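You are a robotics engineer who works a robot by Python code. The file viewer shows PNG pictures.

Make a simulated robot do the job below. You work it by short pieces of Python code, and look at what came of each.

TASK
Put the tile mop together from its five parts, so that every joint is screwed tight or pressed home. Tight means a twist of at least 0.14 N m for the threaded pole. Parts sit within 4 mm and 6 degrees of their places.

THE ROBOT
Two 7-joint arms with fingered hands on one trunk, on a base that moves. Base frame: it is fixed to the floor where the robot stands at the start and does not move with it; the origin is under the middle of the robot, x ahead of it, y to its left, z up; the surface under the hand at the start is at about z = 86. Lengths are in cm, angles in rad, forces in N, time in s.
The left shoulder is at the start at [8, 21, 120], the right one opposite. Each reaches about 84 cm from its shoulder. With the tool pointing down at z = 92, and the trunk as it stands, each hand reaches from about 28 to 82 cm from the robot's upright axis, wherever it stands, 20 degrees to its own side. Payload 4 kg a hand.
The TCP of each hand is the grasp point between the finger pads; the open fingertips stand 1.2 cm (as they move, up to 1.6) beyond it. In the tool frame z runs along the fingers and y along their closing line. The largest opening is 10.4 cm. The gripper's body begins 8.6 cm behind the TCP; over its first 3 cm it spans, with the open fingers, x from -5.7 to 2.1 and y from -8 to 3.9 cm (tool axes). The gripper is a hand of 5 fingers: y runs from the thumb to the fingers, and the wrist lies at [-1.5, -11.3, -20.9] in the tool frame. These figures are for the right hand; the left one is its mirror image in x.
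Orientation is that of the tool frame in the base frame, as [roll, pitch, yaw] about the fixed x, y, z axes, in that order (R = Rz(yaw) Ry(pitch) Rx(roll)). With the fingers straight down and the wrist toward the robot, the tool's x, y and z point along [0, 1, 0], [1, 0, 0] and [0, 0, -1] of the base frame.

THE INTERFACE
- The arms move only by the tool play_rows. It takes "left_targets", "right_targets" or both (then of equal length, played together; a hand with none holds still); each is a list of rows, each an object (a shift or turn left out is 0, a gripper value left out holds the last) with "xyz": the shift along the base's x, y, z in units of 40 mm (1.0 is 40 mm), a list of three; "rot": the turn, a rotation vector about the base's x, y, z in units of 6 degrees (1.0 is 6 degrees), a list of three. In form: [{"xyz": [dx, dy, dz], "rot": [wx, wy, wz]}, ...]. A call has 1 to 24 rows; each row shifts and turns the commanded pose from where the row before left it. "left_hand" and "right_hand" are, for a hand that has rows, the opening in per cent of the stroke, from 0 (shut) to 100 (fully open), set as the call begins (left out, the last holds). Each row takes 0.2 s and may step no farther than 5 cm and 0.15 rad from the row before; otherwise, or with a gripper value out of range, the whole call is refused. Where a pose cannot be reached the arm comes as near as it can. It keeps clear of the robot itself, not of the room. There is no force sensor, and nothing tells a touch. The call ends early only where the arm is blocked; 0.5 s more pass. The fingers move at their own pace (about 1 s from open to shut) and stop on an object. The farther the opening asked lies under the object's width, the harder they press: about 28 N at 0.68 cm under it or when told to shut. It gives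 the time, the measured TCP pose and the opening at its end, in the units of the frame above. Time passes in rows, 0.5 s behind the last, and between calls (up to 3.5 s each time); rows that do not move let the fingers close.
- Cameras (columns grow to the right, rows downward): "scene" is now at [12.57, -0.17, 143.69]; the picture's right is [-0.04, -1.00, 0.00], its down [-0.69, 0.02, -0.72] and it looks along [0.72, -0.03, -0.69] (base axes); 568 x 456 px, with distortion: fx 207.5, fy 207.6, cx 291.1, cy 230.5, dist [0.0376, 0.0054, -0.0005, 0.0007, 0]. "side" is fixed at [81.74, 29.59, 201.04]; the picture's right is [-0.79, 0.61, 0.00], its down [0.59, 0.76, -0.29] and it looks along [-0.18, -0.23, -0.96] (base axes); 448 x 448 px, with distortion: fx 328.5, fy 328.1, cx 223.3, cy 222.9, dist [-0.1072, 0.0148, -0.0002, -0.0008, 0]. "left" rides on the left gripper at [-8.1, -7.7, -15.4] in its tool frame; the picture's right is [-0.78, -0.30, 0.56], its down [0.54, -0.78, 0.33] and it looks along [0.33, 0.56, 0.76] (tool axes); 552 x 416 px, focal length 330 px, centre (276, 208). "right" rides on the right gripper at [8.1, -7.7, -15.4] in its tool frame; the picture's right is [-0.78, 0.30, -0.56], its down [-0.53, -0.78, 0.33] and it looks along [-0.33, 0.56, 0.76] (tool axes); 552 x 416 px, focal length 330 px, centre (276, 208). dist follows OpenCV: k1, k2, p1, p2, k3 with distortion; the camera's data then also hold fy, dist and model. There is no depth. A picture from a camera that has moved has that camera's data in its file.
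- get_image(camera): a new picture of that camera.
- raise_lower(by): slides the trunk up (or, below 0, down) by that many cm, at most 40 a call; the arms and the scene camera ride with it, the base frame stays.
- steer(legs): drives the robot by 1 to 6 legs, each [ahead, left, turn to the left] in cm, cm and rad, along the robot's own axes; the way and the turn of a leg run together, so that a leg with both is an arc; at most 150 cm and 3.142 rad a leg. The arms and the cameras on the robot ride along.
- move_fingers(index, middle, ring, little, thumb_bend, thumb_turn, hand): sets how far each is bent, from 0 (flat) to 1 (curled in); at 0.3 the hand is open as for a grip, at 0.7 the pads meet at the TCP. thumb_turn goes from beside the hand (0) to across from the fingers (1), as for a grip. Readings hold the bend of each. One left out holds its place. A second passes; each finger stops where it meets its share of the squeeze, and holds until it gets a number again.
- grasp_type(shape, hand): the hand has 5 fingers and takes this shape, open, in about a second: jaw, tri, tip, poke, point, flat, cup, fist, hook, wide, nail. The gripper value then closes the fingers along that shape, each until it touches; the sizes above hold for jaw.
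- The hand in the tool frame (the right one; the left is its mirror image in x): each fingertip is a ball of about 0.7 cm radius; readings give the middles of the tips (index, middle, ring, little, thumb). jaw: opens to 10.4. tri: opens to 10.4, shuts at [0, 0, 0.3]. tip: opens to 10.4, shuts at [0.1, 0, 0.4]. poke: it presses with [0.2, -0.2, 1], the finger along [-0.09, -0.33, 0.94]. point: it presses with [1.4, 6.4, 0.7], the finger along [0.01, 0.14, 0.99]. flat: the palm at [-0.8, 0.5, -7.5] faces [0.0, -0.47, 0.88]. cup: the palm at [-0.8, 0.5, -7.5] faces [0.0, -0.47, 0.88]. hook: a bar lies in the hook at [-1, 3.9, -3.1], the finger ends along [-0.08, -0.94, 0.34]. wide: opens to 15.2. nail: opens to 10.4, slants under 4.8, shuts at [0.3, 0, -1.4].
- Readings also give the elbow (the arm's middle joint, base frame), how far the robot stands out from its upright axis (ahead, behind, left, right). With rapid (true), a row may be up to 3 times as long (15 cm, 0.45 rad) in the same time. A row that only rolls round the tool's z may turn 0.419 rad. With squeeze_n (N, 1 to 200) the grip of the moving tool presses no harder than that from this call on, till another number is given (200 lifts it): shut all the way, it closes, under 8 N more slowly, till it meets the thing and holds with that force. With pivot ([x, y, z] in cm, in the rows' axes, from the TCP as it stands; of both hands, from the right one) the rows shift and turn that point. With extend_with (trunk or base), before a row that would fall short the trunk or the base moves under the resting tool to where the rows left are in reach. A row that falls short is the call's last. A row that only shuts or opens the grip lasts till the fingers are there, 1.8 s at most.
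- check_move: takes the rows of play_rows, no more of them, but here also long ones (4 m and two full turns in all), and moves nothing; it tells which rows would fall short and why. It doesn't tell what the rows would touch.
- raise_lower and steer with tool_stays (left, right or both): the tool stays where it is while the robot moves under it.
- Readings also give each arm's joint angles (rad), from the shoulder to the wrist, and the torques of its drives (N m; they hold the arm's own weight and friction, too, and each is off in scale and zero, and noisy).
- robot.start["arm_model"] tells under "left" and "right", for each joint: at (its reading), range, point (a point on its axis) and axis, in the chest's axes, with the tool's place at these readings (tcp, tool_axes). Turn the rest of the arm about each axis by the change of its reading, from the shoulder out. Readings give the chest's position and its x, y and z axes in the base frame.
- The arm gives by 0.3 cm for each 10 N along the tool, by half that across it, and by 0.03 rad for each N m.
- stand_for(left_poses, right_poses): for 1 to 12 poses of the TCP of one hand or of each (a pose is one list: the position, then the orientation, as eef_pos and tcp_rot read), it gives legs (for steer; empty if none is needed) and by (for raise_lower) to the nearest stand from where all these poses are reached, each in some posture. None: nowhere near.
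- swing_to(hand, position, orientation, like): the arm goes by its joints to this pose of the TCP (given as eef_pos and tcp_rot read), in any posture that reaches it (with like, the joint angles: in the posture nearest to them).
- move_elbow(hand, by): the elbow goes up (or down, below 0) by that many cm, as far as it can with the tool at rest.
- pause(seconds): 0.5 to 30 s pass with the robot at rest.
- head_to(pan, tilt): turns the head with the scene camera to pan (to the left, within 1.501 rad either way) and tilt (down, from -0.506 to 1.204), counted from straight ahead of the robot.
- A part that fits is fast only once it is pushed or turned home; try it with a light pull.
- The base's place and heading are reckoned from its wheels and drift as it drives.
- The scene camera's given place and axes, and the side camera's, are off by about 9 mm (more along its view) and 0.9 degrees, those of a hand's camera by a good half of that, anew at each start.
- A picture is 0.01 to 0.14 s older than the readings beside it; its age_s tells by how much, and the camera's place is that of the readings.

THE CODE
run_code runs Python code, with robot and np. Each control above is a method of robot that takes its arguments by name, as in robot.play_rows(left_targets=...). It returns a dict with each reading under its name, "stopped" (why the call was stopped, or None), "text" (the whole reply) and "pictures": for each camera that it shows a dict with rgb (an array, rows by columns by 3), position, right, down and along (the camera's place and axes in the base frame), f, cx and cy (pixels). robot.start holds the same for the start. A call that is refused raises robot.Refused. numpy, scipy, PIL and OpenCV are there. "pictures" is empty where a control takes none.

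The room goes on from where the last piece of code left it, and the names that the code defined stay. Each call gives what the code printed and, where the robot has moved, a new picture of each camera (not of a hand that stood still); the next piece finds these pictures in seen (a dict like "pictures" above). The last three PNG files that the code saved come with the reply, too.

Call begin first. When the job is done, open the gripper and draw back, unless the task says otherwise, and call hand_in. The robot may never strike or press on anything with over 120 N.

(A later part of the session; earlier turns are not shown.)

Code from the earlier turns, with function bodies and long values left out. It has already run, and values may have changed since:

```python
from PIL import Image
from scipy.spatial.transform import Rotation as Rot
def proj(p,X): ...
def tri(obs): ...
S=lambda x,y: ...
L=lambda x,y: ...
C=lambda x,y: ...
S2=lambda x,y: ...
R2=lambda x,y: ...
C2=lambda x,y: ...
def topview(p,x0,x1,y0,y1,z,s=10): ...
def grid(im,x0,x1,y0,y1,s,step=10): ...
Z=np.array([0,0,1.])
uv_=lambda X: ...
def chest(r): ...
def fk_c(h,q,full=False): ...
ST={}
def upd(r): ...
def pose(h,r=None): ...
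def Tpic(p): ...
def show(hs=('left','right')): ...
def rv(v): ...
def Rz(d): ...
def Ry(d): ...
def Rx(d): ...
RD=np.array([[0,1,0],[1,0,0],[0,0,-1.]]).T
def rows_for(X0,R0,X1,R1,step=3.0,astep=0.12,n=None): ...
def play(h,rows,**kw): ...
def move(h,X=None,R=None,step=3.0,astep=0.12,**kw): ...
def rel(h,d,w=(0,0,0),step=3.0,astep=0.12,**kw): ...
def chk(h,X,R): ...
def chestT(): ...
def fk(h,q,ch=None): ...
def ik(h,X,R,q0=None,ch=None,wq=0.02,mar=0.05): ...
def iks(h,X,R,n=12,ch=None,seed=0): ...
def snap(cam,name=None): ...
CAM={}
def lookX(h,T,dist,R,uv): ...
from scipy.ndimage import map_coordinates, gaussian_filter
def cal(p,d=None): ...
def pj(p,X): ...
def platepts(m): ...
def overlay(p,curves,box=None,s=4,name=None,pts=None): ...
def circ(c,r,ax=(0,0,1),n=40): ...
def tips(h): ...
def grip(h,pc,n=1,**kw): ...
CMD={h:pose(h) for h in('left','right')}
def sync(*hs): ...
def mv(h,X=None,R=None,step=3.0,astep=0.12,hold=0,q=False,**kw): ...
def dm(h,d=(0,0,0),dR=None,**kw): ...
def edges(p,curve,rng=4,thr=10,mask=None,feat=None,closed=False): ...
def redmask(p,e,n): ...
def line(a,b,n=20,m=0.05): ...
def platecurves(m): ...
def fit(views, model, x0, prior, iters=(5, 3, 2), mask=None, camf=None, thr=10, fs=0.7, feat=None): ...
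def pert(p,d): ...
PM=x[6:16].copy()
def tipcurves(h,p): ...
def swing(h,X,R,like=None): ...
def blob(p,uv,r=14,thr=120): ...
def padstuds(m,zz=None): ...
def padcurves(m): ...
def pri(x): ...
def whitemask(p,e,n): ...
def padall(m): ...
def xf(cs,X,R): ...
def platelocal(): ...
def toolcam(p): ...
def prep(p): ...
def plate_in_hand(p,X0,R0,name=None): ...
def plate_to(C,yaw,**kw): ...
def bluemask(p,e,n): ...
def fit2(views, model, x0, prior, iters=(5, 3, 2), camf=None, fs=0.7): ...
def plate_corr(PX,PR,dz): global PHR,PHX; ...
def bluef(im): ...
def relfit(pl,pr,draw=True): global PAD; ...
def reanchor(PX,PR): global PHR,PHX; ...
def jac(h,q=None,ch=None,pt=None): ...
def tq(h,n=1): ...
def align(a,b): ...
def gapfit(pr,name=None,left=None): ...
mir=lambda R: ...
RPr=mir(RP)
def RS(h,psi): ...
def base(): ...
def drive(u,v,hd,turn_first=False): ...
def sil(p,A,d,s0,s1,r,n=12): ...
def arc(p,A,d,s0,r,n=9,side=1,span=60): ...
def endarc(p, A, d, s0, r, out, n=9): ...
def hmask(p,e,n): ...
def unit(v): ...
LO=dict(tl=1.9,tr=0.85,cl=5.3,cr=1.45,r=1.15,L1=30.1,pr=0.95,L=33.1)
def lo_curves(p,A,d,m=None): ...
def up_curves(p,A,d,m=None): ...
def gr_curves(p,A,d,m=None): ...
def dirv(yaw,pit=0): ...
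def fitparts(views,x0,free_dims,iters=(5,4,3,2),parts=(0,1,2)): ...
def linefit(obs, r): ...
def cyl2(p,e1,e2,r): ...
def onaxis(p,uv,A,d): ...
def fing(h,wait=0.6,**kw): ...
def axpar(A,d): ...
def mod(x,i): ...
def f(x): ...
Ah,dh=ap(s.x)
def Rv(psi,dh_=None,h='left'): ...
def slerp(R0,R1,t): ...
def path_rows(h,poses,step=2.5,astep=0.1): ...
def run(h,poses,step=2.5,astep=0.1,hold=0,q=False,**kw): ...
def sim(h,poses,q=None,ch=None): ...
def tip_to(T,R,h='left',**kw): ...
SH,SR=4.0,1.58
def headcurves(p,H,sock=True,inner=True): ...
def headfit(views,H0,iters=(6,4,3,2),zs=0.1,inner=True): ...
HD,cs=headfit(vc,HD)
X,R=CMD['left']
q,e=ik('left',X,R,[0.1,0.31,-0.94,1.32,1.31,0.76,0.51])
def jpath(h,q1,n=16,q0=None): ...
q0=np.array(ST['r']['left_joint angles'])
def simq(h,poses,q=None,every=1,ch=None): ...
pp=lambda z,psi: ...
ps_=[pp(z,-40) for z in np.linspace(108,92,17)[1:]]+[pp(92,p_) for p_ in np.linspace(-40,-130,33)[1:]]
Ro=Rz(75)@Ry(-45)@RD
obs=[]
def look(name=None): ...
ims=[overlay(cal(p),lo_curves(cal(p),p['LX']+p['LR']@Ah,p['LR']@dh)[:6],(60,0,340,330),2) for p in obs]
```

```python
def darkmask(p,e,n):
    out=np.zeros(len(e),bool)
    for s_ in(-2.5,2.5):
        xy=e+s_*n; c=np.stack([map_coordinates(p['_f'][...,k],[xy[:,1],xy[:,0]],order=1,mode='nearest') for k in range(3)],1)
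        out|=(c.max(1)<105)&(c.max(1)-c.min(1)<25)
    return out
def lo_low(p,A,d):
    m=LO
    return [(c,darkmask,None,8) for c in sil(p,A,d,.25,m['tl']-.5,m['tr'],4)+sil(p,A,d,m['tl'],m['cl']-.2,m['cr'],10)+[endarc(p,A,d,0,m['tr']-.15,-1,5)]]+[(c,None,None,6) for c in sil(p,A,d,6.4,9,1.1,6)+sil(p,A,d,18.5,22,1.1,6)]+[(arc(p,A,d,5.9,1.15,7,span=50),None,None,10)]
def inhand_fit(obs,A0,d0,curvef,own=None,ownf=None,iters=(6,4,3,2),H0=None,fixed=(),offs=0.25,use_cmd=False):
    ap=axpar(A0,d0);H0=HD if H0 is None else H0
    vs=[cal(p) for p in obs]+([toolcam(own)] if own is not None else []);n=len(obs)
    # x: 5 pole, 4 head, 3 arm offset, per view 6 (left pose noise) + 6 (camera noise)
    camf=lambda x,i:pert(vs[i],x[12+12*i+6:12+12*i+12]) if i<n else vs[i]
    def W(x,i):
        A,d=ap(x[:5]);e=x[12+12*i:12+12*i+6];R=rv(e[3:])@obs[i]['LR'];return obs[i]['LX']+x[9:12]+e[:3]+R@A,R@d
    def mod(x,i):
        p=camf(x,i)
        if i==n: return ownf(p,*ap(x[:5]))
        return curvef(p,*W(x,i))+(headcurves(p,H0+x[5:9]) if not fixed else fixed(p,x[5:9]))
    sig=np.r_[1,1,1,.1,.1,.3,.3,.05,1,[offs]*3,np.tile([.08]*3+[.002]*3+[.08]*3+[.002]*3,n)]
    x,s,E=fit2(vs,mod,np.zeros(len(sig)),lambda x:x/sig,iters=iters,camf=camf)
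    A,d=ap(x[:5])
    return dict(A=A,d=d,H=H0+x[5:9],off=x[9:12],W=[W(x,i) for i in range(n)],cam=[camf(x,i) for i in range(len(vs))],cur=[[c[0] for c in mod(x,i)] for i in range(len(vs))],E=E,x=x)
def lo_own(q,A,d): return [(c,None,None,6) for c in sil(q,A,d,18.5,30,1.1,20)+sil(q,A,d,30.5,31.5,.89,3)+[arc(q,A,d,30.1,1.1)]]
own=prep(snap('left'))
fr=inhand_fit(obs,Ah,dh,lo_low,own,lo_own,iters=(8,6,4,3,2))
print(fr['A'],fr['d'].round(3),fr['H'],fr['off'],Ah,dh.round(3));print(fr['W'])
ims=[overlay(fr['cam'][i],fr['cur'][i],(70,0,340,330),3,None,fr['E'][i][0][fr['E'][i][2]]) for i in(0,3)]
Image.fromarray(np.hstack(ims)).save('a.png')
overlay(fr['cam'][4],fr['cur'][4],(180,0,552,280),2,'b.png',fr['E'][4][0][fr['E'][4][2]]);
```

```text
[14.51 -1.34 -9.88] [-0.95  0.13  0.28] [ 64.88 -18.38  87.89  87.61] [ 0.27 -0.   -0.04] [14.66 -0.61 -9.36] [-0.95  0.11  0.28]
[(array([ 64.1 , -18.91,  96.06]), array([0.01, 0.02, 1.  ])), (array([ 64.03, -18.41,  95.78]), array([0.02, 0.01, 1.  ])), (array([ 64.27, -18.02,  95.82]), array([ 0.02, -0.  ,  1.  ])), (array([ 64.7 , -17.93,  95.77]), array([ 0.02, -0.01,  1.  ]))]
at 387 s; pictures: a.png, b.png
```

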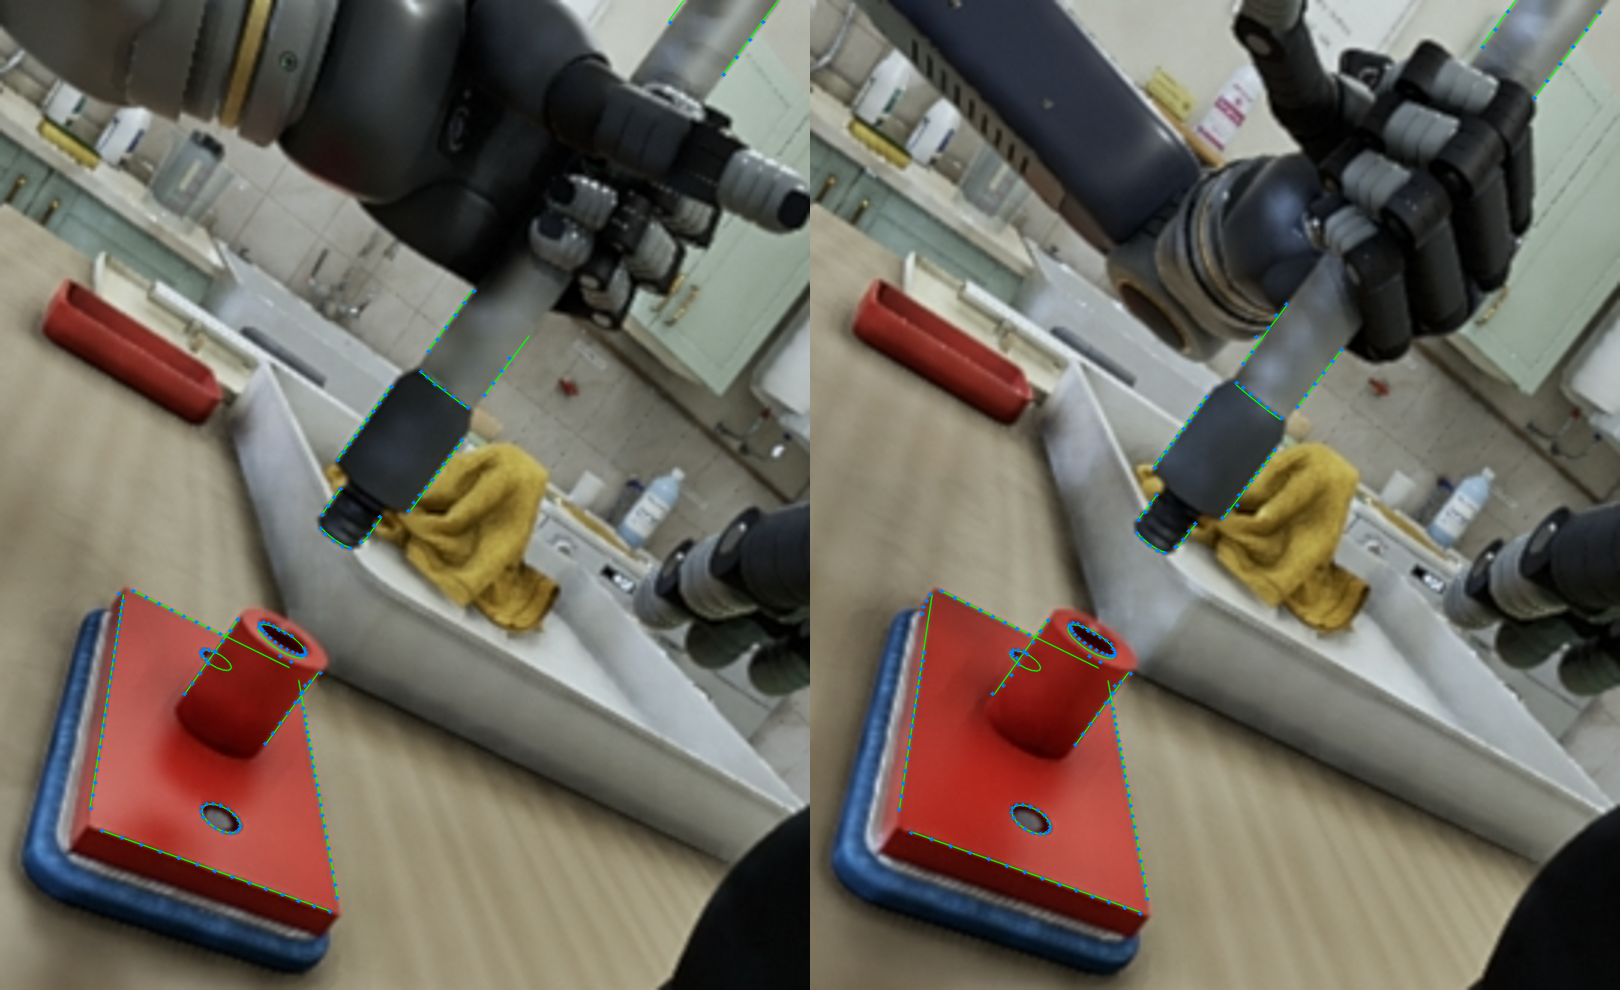

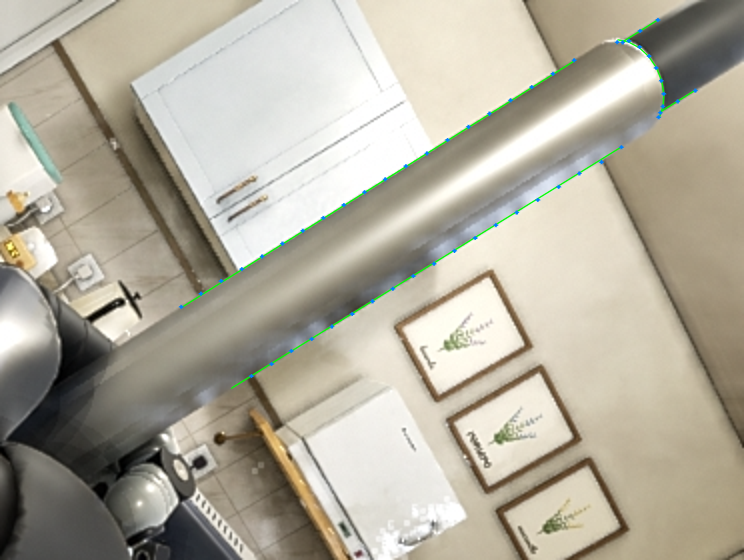

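```python
Ah,dh=fr['A'],fr['d'];HD=fr['H'].copy();OFF=fr['off'].copy()
TT=np.array([HD[0],HD[1],92.7])-OFF
tip_to(TT,Rv(-105),step=1,astep=0.08,hold=2);print(ST['r']['left_joint angles'])
o1=look()
Ro2=Rz(10)@Ry(-45)@RD;Xo2=lookX('right',[HD[0],HD[1],93],30,Ro2,(130,200));print(Xo2,Xo2+Ro2@CAM['right'][0],ik('right',Xo2,Ro2))
mv('right',[60,-36,98],Rz(40)@Ry(-45)@RD);mv('right',Xo2,Ro2,hold=2);o2=look();show(['right'])
def report(fr,k=-1):
    A,d=fr['W'][k];H=fr['H'];print('tip-socket top',A-(H[:3]+[0,0,SH]),'tilt deg',np.degrees(d[:2]),'head',H)
def draw(fr,idx,box=(40,0,340,330),s=3,name='a.png'):
    Image.fromarray(np.hstack([overlay(fr['cam'][i],fr['cur'][i],box,s,None,fr['E'][i][0][fr['E'][i][2]]) for i in idx])).save(name)
def world_fit(obs,curvef,A0,d0,H0,iters=(5,4,3,2),own=None,ownf=None,hc=None):
    ap=axpar(A0,d0);vs=[cal(p) for p in obs];n=len(vs);hc=hc or headcurves
    camf=lambda x,i:pert(vs[i],x[9+6*i:15+6*i])
    mod=lambda x,i:curvef(camf(x,i),*ap(x[:5],3))+hc(camf(x,i),H0+x[5:9])
    sig=np.r_[.5,.5,.5,.03,.03,.5,.5,.05,3,np.tile([.1]*3+[.002]*3,n)]
    x,s,E=fit2(vs,mod,np.zeros(len(sig)),lambda x:x/sig,iters=iters,camf=camf)
    return dict(W=[ap(x[:5],3)],H=H0+x[5:9],cam=[camf(x,i) for i in range(n)],cur=[[c[0] for c in mod(x,i)] for i in range(n)],E=E,x=x)
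def pole_now():
    X,R=CMD['left'];return X+OFF+R@Ah,R@dh
def hc2(p,H):
    c=headcurves(p,H);return c[:6]+c[7:]
wf=world_fit([o1,o2],lo_low,*pole_now(),HD,hc=hc2);report(wf);draw(wf,(0,1))
```

```text
left cmd [ 62.49 -23.46 109.46] err [ 0.01  0.12 -0.03] [ 0.24  0.31 -0.41]
[0.445, 0.475, -0.775, 1.089, -0.803, 1.018, 2.861]
[ 54.97 -28.9   98.21] [ 37.43 -23.83 103.82] (array([ 0.87, -0.65, -0.76,  1.94,  1.07, -0.35, -1.55]), np.float64(0.0009741031853369479))
right cmd [ 60. -36.  98.] err [-0.24  0.39  0.14] [ 0.02  0.15 -0.05]
right cmd [ 54.97 -28.9   98.21] err [-0.08  0.08  0.15] [-0.01  0.05 -0.25]
right pos [ 54.88 -28.82  98.36] x [-0.17  0.99  0.  ] y [0.7  0.12 0.71] z [ 0.7   0.12 -0.71] w 9.61 
   q [0.517, -0.504, -0.63, 1.946, 0.6, -0.157, -0.901] tq [-0.12, -1.1, -1.86, 5.84, 0.11, 0.89, 0.01] elb [  2.1  -35.15 104.52] bend [0.32, 0.3, 0.3, 0.3, 0.33, 0.97]
t 398.0 chest [  9.28 -20.9  130.05] hd -0.015999999999999986
tip-socket top [-0.02  0.25  0.61] tilt deg [ 0.5  -0.03] head [ 64.7  -18.6   87.88  87.25]
at 399 s; pictures: scene, right, left, side, a.png
```

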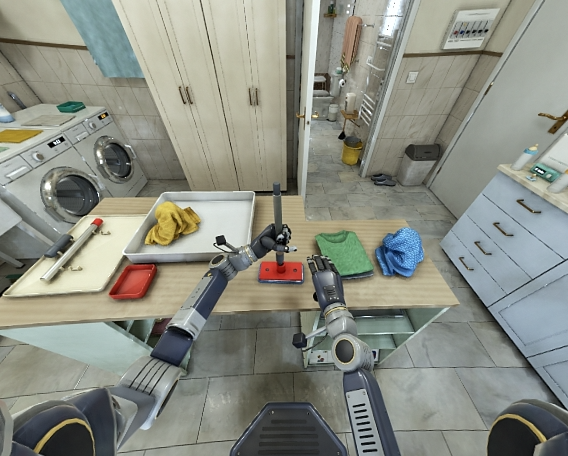

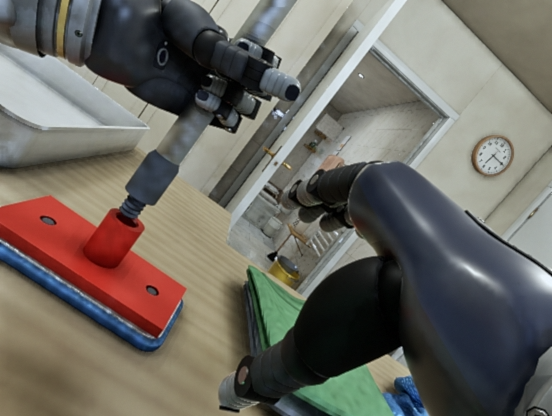

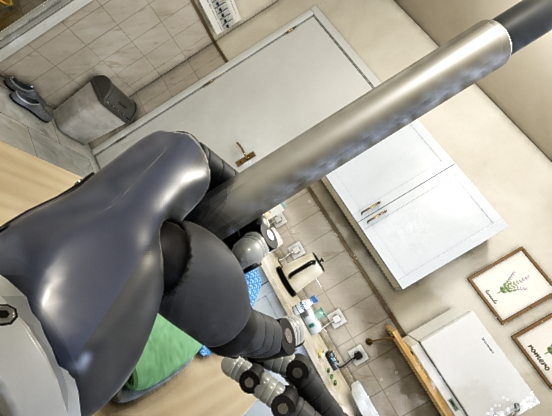

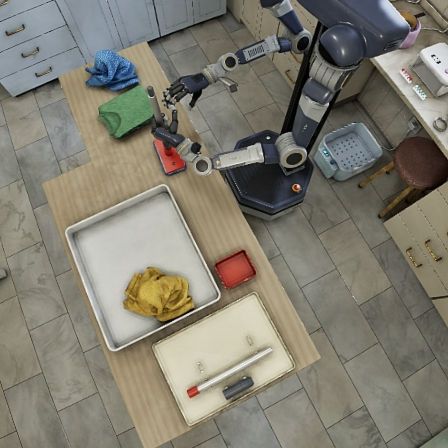

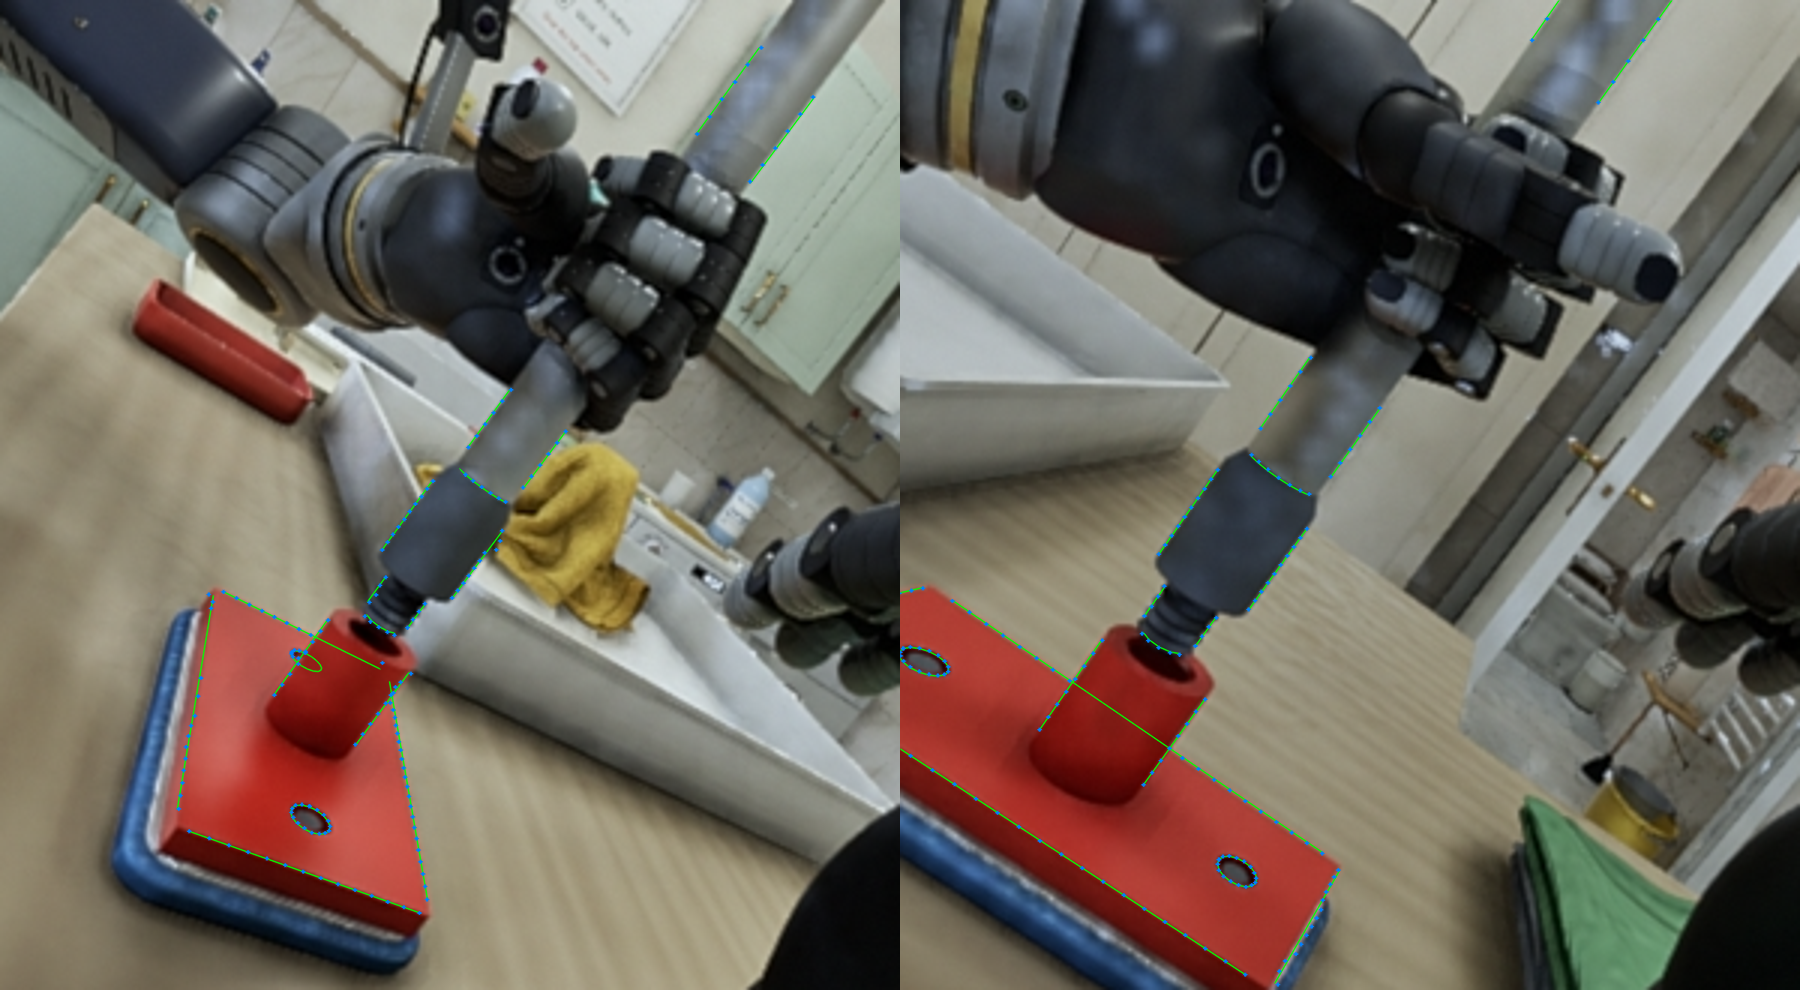

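```python
TT=TT+[0.02,-0.25,0];HD=wf['H'].copy()
def tip_cmd(): X,R=CMD['left'];return X+R@Ah
def Fest(h,t0,n=1):
    J=jac(h);return np.linalg.lstsq(J[:3].T,tq(h,n)-t0,rcond=None)[0]
tip_to(TT-[0,0,0.3],Rv(-105),step=0.3,hold=1);t0=tq('left',2)
ims=[];A_,d_=pole_now()
for dz in(0.7,1.1,1.5,1.9):
    tip_to(TT-[0,0,dz],Rv(-105),step=0.2,hold=1);F_=Fest('left',t0,2)
    o=look();wf=world_fit([o],lo_low,A_-[0,0,0.4],d_,HD,hc=hc2);report(wf);A_,d_=wf['W'][0];print('F',F_)
    ims.append(np.array(Image.fromarray(o['rgb'][130:290,60:200]).resize((420,480),Image.BICUBIC)))
    if F_[2]<-5: break
Image.fromarray(np.hstack(ims)).save('a.png')
```

```text
left cmd [ 62.51 -23.71 109.16] err [ 0.09 -0.11  0.03] [ 0.24  0.31 -0.41]
left cmd [ 62.51 -23.71 108.76] err [ 0.01 -0.08 -0.1 ] [ 0.24  0.31 -0.41]
tip-socket top [-0.19 -0.16 -0.04] tilt deg [1.36 0.04] head [ 64.74 -18.72  87.85  87.13]
F [-0.68  0.35  0.11]
left cmd [ 62.51 -23.71 108.36] err [-0.09  0.1  -0.23] [ 0.35  0.35 -0.53]
tip-socket top [ 0.08 -0.03 -0.43] tilt deg [ 0.75 -0.34] head [ 64.72 -18.76  87.85  87.16]
F [-0.51 -0.29  0.28]
left cmd [ 62.51 -23.71 107.96] err [-0.11  0.01  0.16] [ 0.01 -0.04 -0.07]
tip-socket top [ 0.1   0.01 -0.65] tilt deg [ 0.74 -0.05] head [ 64.66 -18.9   87.85  87.28]
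F [-1.12  1.26 -3.92]
left cmd [ 62.51 -23.71 107.56] err [-0.19 -0.1   0.45] [ 0.18 -0.33 -0.25]
tip-socket top [-0.  -0.  -1.1] tilt deg [ 0.9  -0.02] head [ 64.85 -18.83  87.89  87.44]
F [-2.37  2.53 -9.78]
at 417 s; pictures: scene, left, side, a.png
```

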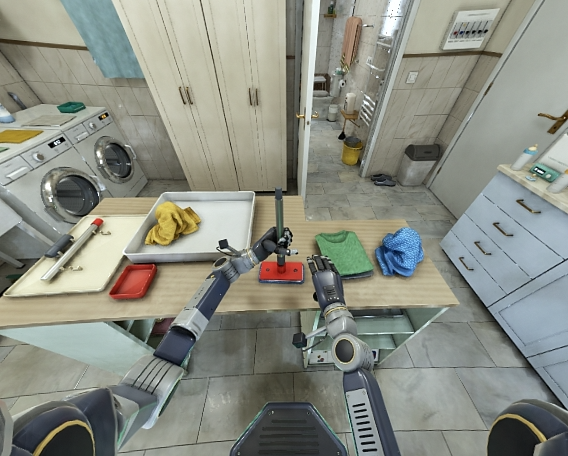

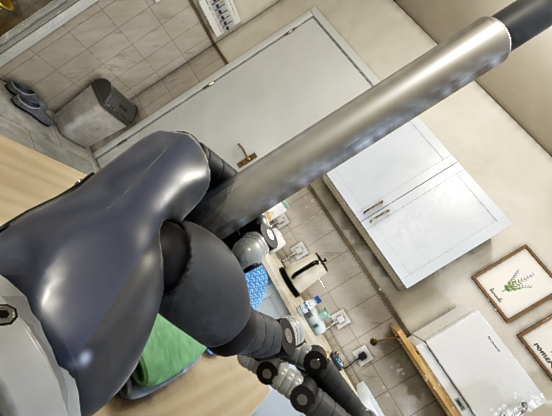

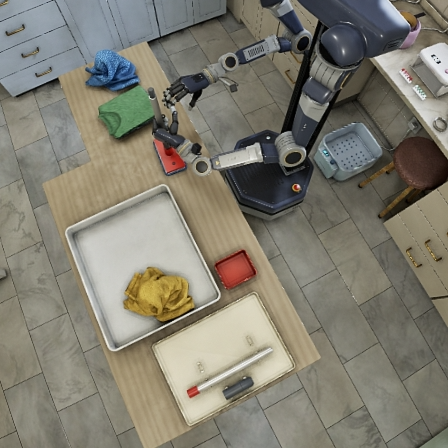

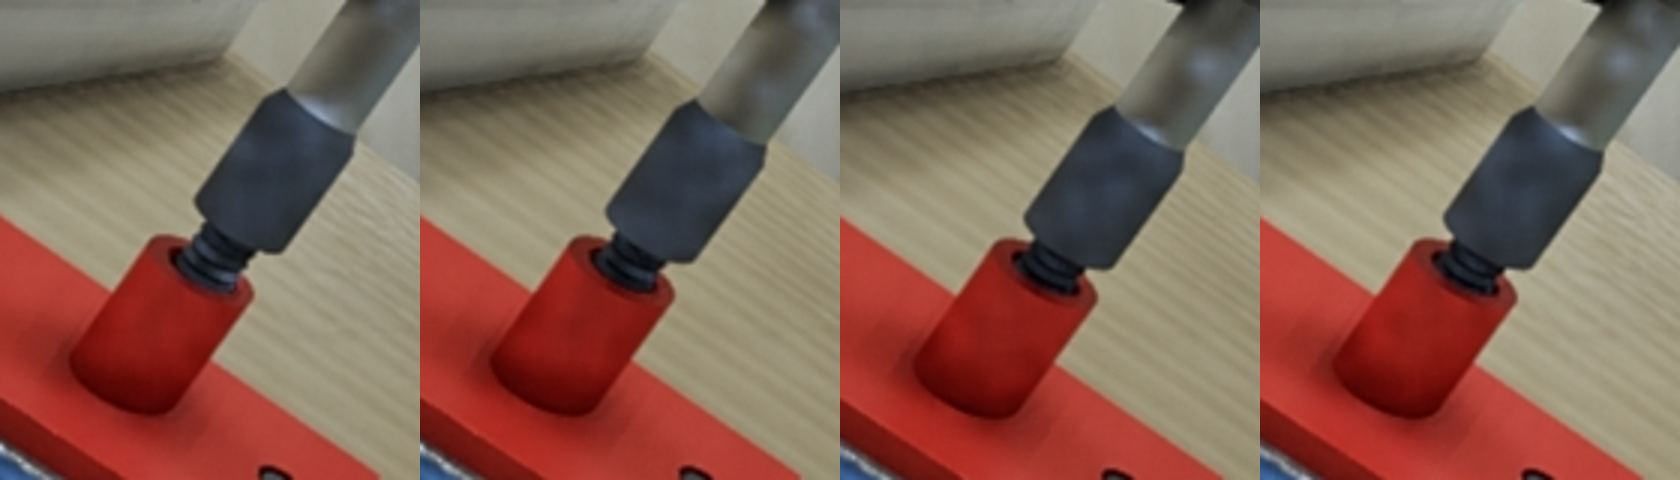

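```python
tip_to(TT-[0,0,1.5],Rv(-105),step=0.2,hold=1)
HD=np.array([64.72,-18.7,87.88,87.2])
mv('right',[58,-38,100],Rz(45)@Ry(-35)@RD)
upd(robot.grasp_type(shape='poke',hand='right'))
RH=Rz(75)@Ry(-12)@RPr;ax_=Rz(HD[3])[:,0]
XH=HD[:3]-6.6*ax_+[0,0,0.7]-RH@np.array([0.2,0.05,0.3])
mv('right',XH+[0,-5,6],RH);show(['right']);tips('right')
mv('right',XH+[0,0,1.0],RH,step=1.2,hold=1);tips('right')
o=look()
```

```text
left cmd [ 62.51 -23.71 107.96] err [-0.06 -0.06  0.15] [0.17 0.02 0.04]
right cmd [ 58. -38. 100.] err [0.11 0.06 0.05] [ 0.07  0.17 -0.13]
right cmd [ 64.57 -30.54  94.79] err [-0.02 -0.02 -0.2 ] [-0.23  0.06 -0.3 ]
right pos [ 64.54 -30.55  94.59] x [-0.97  0.23  0.08] y [0.24 0.82 0.52] z [ 0.05  0.52 -0.85] w 0.03 
   q [0.232, 0.639, -0.106, 0.93, 1.255, -1.534, -1.471] tq [0.18, 12.24, 0.74, 5.02, 1.06, 0.0, 0.01] elb [ 32.52 -46.25 104.94] bend [0.71, 0.93, 0.95, 0.96, 1.0, 1.0]
t 426.2 chest [  9.36 -21.02 130.01] hd -0.015999999999999986
right poke w 0.03 [[0.16, 0.15, 0.32], [-0.89, -0.39, -4.68], [-2.52, -0.69, -5.47], [-3.7, -0.82, -6.09], [0.56, -0.29, -4.1]] [0.71, 0.93, 0.95, 0.96, 1.0, 1.0]
right cmd [ 64.57 -25.54  89.79] err [-0.13 -0.13  0.16] [-0.23  0.06 -0.3 ]
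right poke w 0.03 [[0.16, 0.15, 0.32], [-0.89, -0.39, -4.68], [-2.52, -0.69, -5.47], [-3.7, -0.82, -6.09], [0.56, -0.29, -4.1]] [0.71, 0.93, 0.95, 0.96, 1.0, 1.0]
at 428 s; pictures: scene, right, side
```

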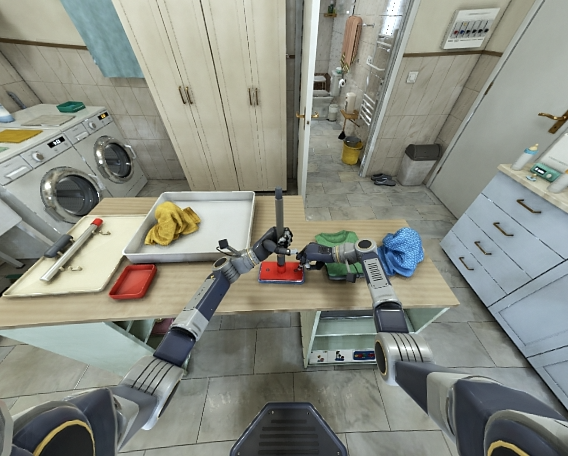

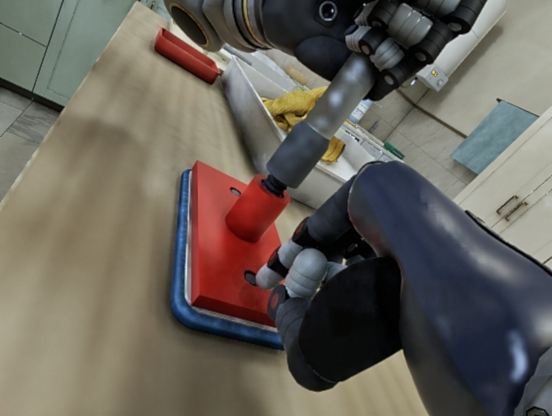

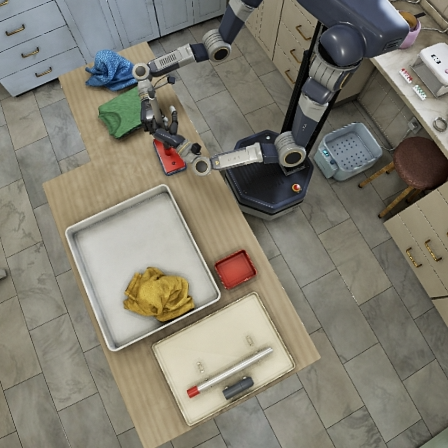

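```python
mv('right',XH+[0,0,-0.9],RH,step=0.3,hold=1)
def jcrop(p): return np.array(Image.fromarray(p['rgb'][90:250,215:355]).resize((420,480),Image.BICUBIC))
ims=[jcrop(look())];TS=TT-[0,0,1.5]
tip_to(TS,Rv(-38),astep=0.06,hold=1);print(ST['r']['left_joint angles'],ST['r']['left_joint torques']);ims.append(jcrop(look()))
tip_to(TS-[0,0,0.15],Rv(-85),astep=0.06,hold=1);print(ST['r']['left_joint angles'],ST['r']['left_joint torques']);ims.append(jcrop(look()))
tip_to(TS-[0,0,0.3],Rv(-128),astep=0.06,hold=1);print(ST['r']['left_joint angles'],ST['r']['left_joint torques']);ims.append(jcrop(look()))
Image.fromarray(np.hstack(ims)).save('a.png')
```

```text
right cmd [ 64.57 -25.54  87.89] err [-0.03 -0.01  0.8 ] [ 0.3  -0.18 -0.18]
left cmd [ 68.48 -22.56 107.96] err [ 0.06 -0.2  -0.05] [ 0.27 -0.12 -0.52]
[-0.555, 0.22, -0.002, 1.251, 0.925, 0.684, 0.651] [1.49, 6.85, 1.14, 5.34, 0.07, 1.02, -0.1]
left cmd [ 64.38 -24.13 107.81] err [-0.12 -0.07  0.09] [0.11 0.04 0.09]
[0.363, 0.278, -0.684, 1.239, -0.717, 0.668, 2.58] [-0.55, 6.89, -0.22, 5.7, 0.39, 0.94, 0.03]
left cmd [ 60.69 -22.48 107.66] err [ 0.04 -0.03  0.06] [ 0.29 -0.27 -0.08]
[0.265, 0.75, -0.777, 0.618, -0.702, 1.497, 2.843] [-1.05, 10.88, 0.41, 3.64, 0.31, 0.58, -0.02]
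at 441 s; pictures: scene, right, left, side, a.png
```

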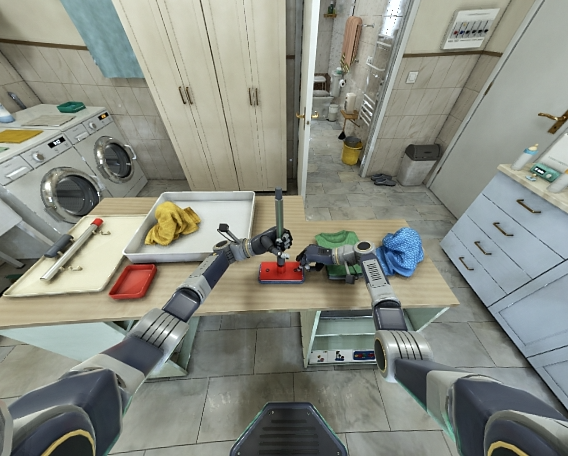

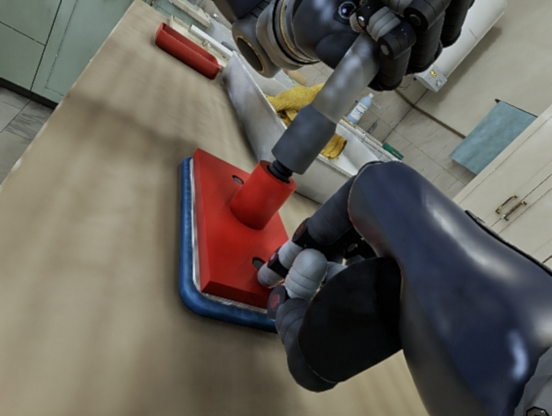

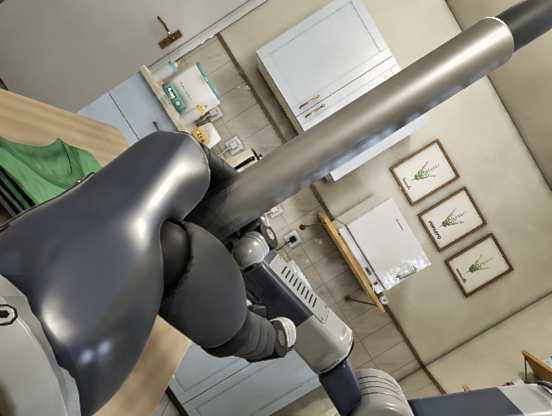

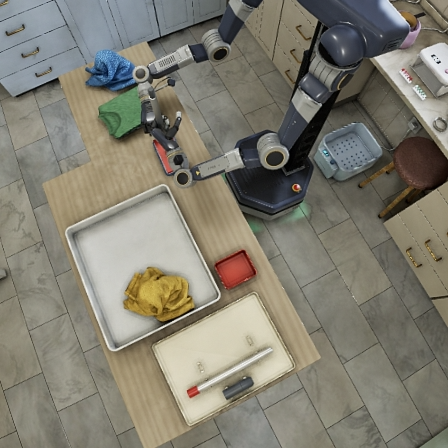

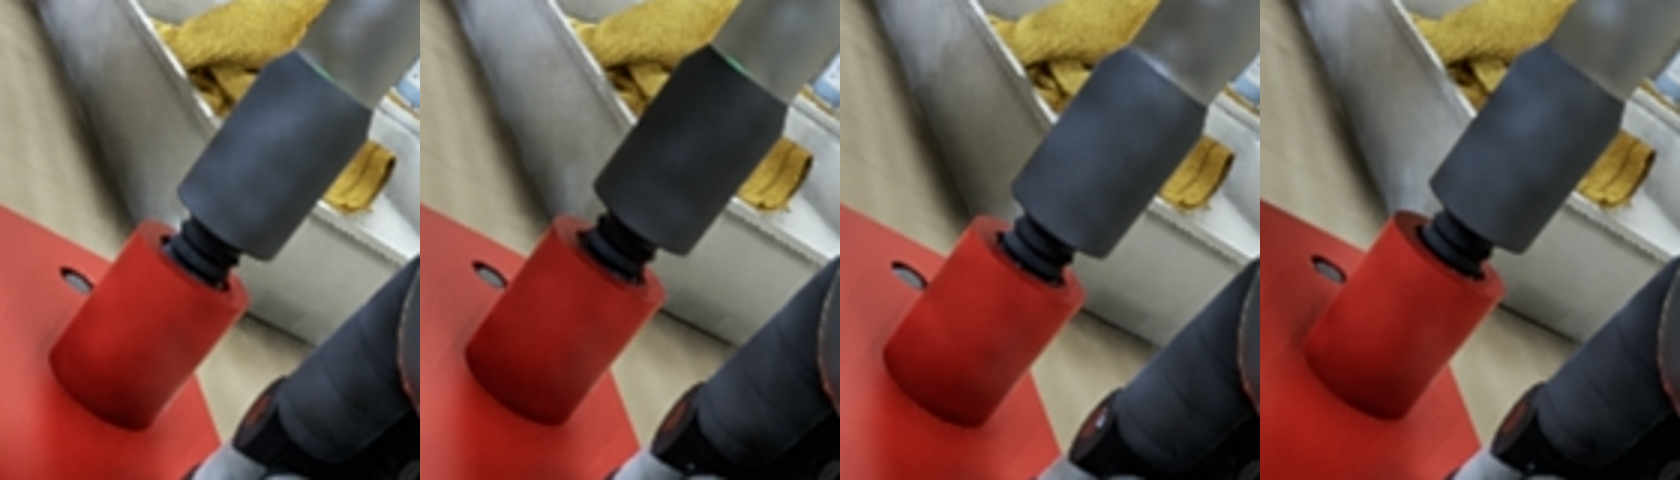

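```python
tips('left');tips('right')
def gap(o,g0=1.2,name=None,H0=None,box=(150,60,360,330)):
    H0=HD if H0 is None else H0;p0=cal(o)
    camf=lambda x,i:pert(p0,x[6:12])
    def W(x):
        H=H0+np.r_[x[1:3],0,x[3]];d=unit([x[4],x[5],1]);return H,H[:3]+[0,0,SH]+d*(g0+x[0]-1.9),d
    def mod(x,i):
        p=camf(x,i);H,A,d=W(x);m=np.r_[H,PM[4:]];c=platecurves(m)
        out=[(a,redmask,None,10) for a in(c[0][:6],c[0][-7:],c[3],c[2][-7:])]+[(a,redmask,None,8) for a in sil(p,H[:3],Z,0.3,SH-.1,SR,8)]
        out+=[(arc(p,H[:3],Z,SH,SR,12,span=70),redmask,None,6)]
        out+=[(a,darkmask,None,8) for a in sil(p,A,d,2.0,5.1,LO['cr'],10)]+[(a,None,None,6) for a in sil(p,A,d,6.4,9,1.1,6)]
        out+=[(arc(p,A,d,5.9,1.15,12,span=60),None,None,10),(arc(p,A,d,1.9,LO['cr'],12,span=75),None,None,8)]
        return out
    sig=np.r_[1,.4,.4,4,.02,.02,[.1]*3,[.003]*3]
    x,s,E=fit2([p0],mod,np.zeros(12),lambda x:x/sig,iters=(6,4,3,2),camf=camf)
    H,A,d=W(x);print('gap %.2f'%(g0+x[0]),'head',H,'tilt',np.degrees(d[:2]))
    if name: overlay(camf(x,0),[c[0] for c in mod(x,0)],box,4,name,E[0][0][E[0][2]])
    return g0+x[0],H
o=look();g_,H_=gap(o,name='a.png')
```

```text
left fingers w 4.15 [[-0.59, -1.3, -4.48], [0.93, -0.9, -5.63], [2.39, -1.21, -6.11], [3.43, -1.14, -6.18], [1.64, -3.7, 0.09]] [0.93, 1.0, 0.99, 0.97, 0.41, 1.0]
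right poke w 0.03 [[0.18, 0.35, 0.38], [-0.89, -0.39, -4.68], [-2.52, -0.69, -5.47], [-3.7, -0.82, -6.09], [0.56, -0.29, -4.1]] [0.69, 0.93, 0.95, 0.96, 1.0, 1.0]
gap 1.24 head [ 64.76 -18.75  87.88  85.27] tilt [ 0.23 -0.07]
at 441 s; pictures: a.png
```

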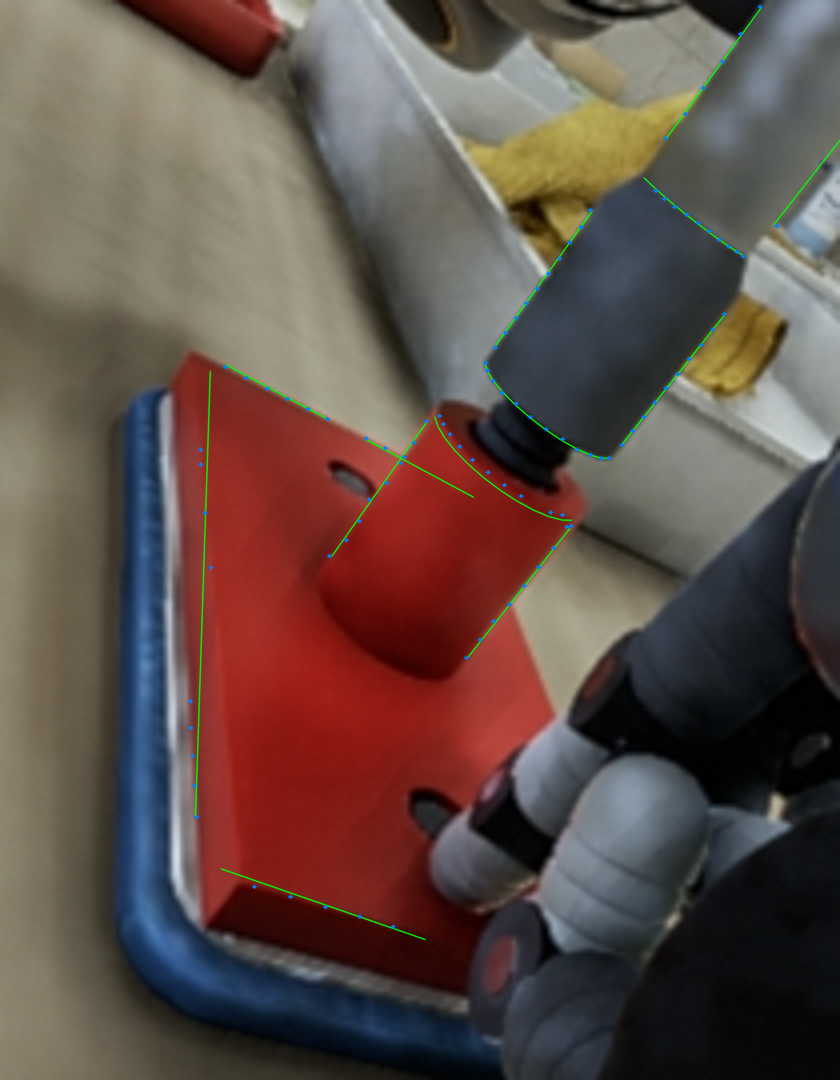

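```python
SH=4.1
def redf(im): return np.clip((im[...,0]-im[...,1])/(im[...,0]+im[...,1]+20)*300,0,90)
def gap(o,g0=1.2,name=None,H0=None,box=(150,60,360,330),pr=True):
    H0=HD if H0 is None else H0;p0=cal(o)
    camf=lambda x,i:pert(p0,x[6:12])
    def W(x):
        H=H0+np.r_[x[1:3],0,x[3]];d=unit([x[4],x[5],1]);return H,H[:3]+[0,0,SH]+d*(g0+x[0]-1.9),d
    def mod(x,i):
        p=camf(x,i);H,A,d=W(x);m=np.r_[H,PM[4:]];c=platecurves(m);dz=np.array([0,0,.9])
        out=[(a,None,redf,10) for a in(c[0][:5],c[3]-dz,(c[2]-dz)[-7:])]+[(c[4],None,redf,10)]+[(a,redmask,None,8) for a in sil(p,H[:3],Z,0.3,SH-.1,SR,8)]
        out+=[(arc(p,H[:3],Z,SH,SR,12,span=70),redmask,None,6)]
        out+=[(a,darkmask,None,8) for a in sil(p,A,d,2.0,5.1,LO['cr'],10)]+[(a,None,None,6) for a in sil(p,A,d,6.4,9,1.1,6)]
        out+=[(arc(p,A,d,5.9,1.15,12,span=60),None,None,10),(arc(p,A,d,1.9,LO['cr'],12,span=75),None,None,8)]
        return out
    sig=np.r_[1,.4,.4,4,.02,.02,[.1]*3,[.003]*3]
    x,s,E=fit2([p0],mod,np.zeros(12),lambda x:x/sig,iters=(6,4,3,2),camf=camf)
    H,A,d=W(x)
    if pr: print('gap %.2f'%(g0+x[0]),'head',H,'tilt',np.degrees(d[:2]))
    if name: overlay(camf(x,0),[c[0] for c in mod(x,0)],box,4,name,E[0][0][E[0][2]])
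    return g0+x[0],H
g_,H_=gap(o,name='a.png')
t0=tq('left',2)
for dz in(0.1,0.45):
    tip_to(TS+[0,0,dz],Rv(-128),step=0.2,hold=1);print('F',Fest('left',t0,2));gap(look(),g_,H0=H_)
tip_to(TS-[0,0,0.15],Rv(-128),step=0.2,hold=1);gap(look(),g_,H0=H_)
```

```text
gap 1.15 head [ 64.82 -18.65  87.88  89.17] tilt [ 0.09 -0.07]
left cmd [ 60.69 -22.48 108.06] err [-0.01  0.   -0.06] [0.28 0.18 0.08]
F [-0.22  0.85  6.12]
gap 1.14 head [ 64.72 -18.66  87.88  89.77] tilt [ 0.18 -0.25]
left cmd [ 60.69 -22.48 108.41] err [ 0.01 -0.1  -0.26] [-0.05  0.75 -0.17]
F [ 1.46  1.67 16.09]
gap 1.13 head [ 64.77 -18.53  87.88  90.34] tilt [ 0.57 -0.46]
left cmd [ 60.69 -22.48 107.81] err [0.01 0.18 0.13] [0.02 0.08 0.1 ]
gap 1.12 head [ 64.73 -18.45  87.88  90.79] tilt [ 0.24 -0.31]
at 445 s; pictures: scene, side, a.png
```

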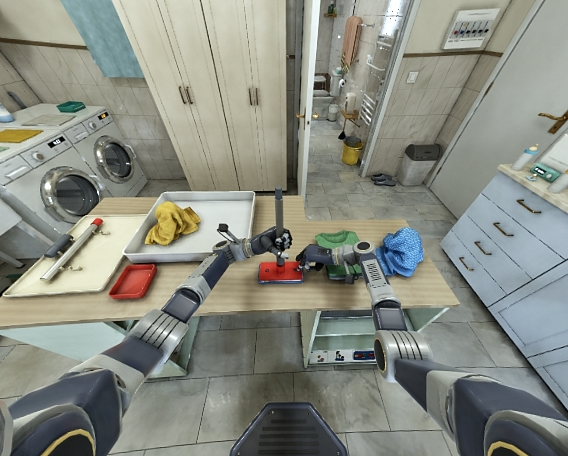

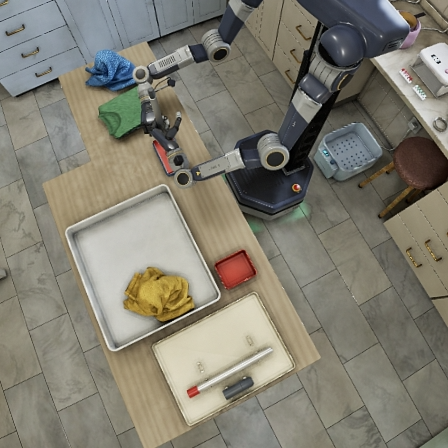

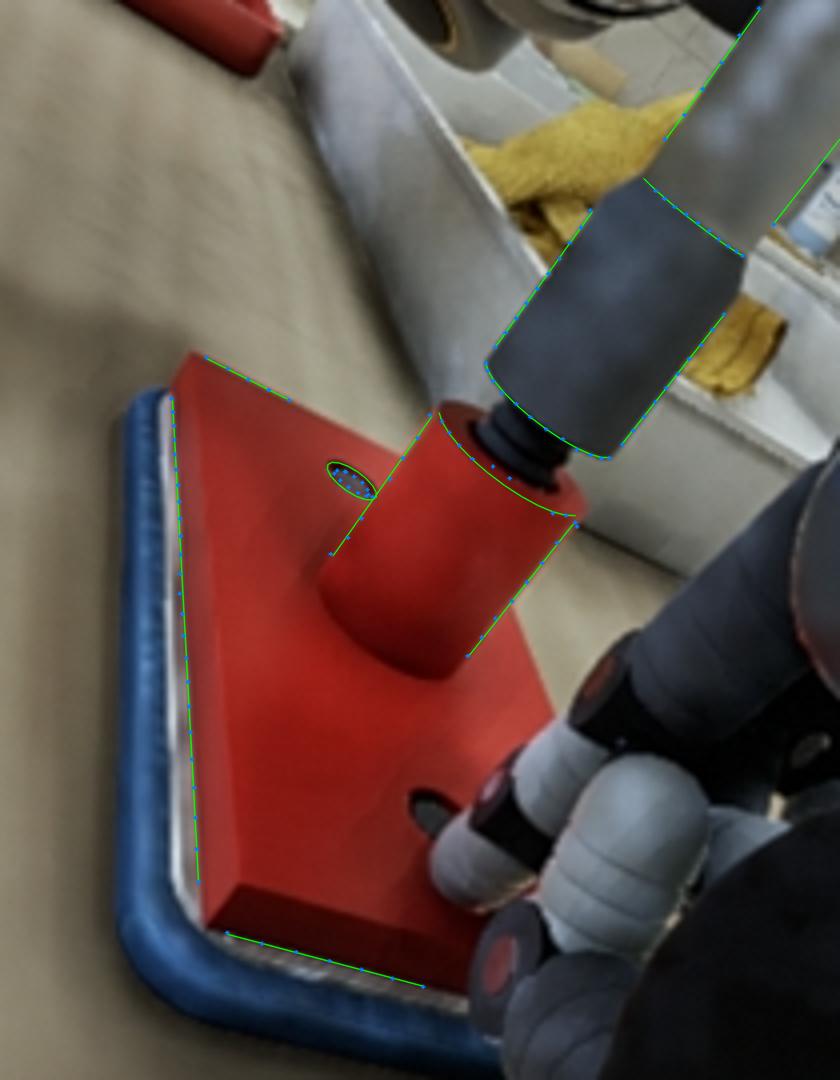

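```python
tip_to(TS+[0,0.15,-0.05],Rv(-128),step=0.2);TS=TS+[0,0.15,0]
mv('right',XH+[0,-0.15,-0.75],RH,step=0.3)
a=snap('left')['rgb']
fing('left',index=0.82,middle=0.82,ring=0.82,little=0.82,wait=1.5);b=snap('left')['rgb']
g_,H_=gap(look(),g_,H0=H_)
fing('left',index=0.6,middle=0.6,ring=0.6,little=0.6,wait=1.5);c=snap('left')['rgb']
g_,H_=gap(look(),g_,H0=H_)
Image.fromarray(np.hstack([a,b,c])).save('a.png')
```

```text
left cmd [ 60.69 -22.33 107.91] err [0.01 0.05 0.02] [0.04 0.16 0.09]
right cmd [ 64.57 -25.69  88.04] err [0.32 0.09 0.65] [ 0.01 -0.17 -0.38]
left fingers w 2.28 [[-0.26, -1.58, -2.23], [0.87, -1.18, -2.1], [2.4, -1.39, -2.28], [3.4, -1.09, -3.31], [2.08, -3.63, -0.05]] [0.83, 0.82, 0.82, 0.82, 0.4, 1.0]
gap 1.13 head [ 64.71 -18.48  87.88  91.34] tilt [ 0.15 -0.02]
left fingers w 4.71 [[-0.63, 1.97, 0.39], [1.13, 2.01, 0.45], [2.75, 2.04, -0.07], [4.17, 2.25, -1.25], [2.08, -3.63, -0.05]] [0.6, 0.6, 0.6, 0.6, 0.48, 1.0]
gap 1.11 head [ 64.7  -18.49  87.88  91.34] tilt [ 0.22 -0.  ]
at 452 s; pictures: scene, left, side, a.png
```

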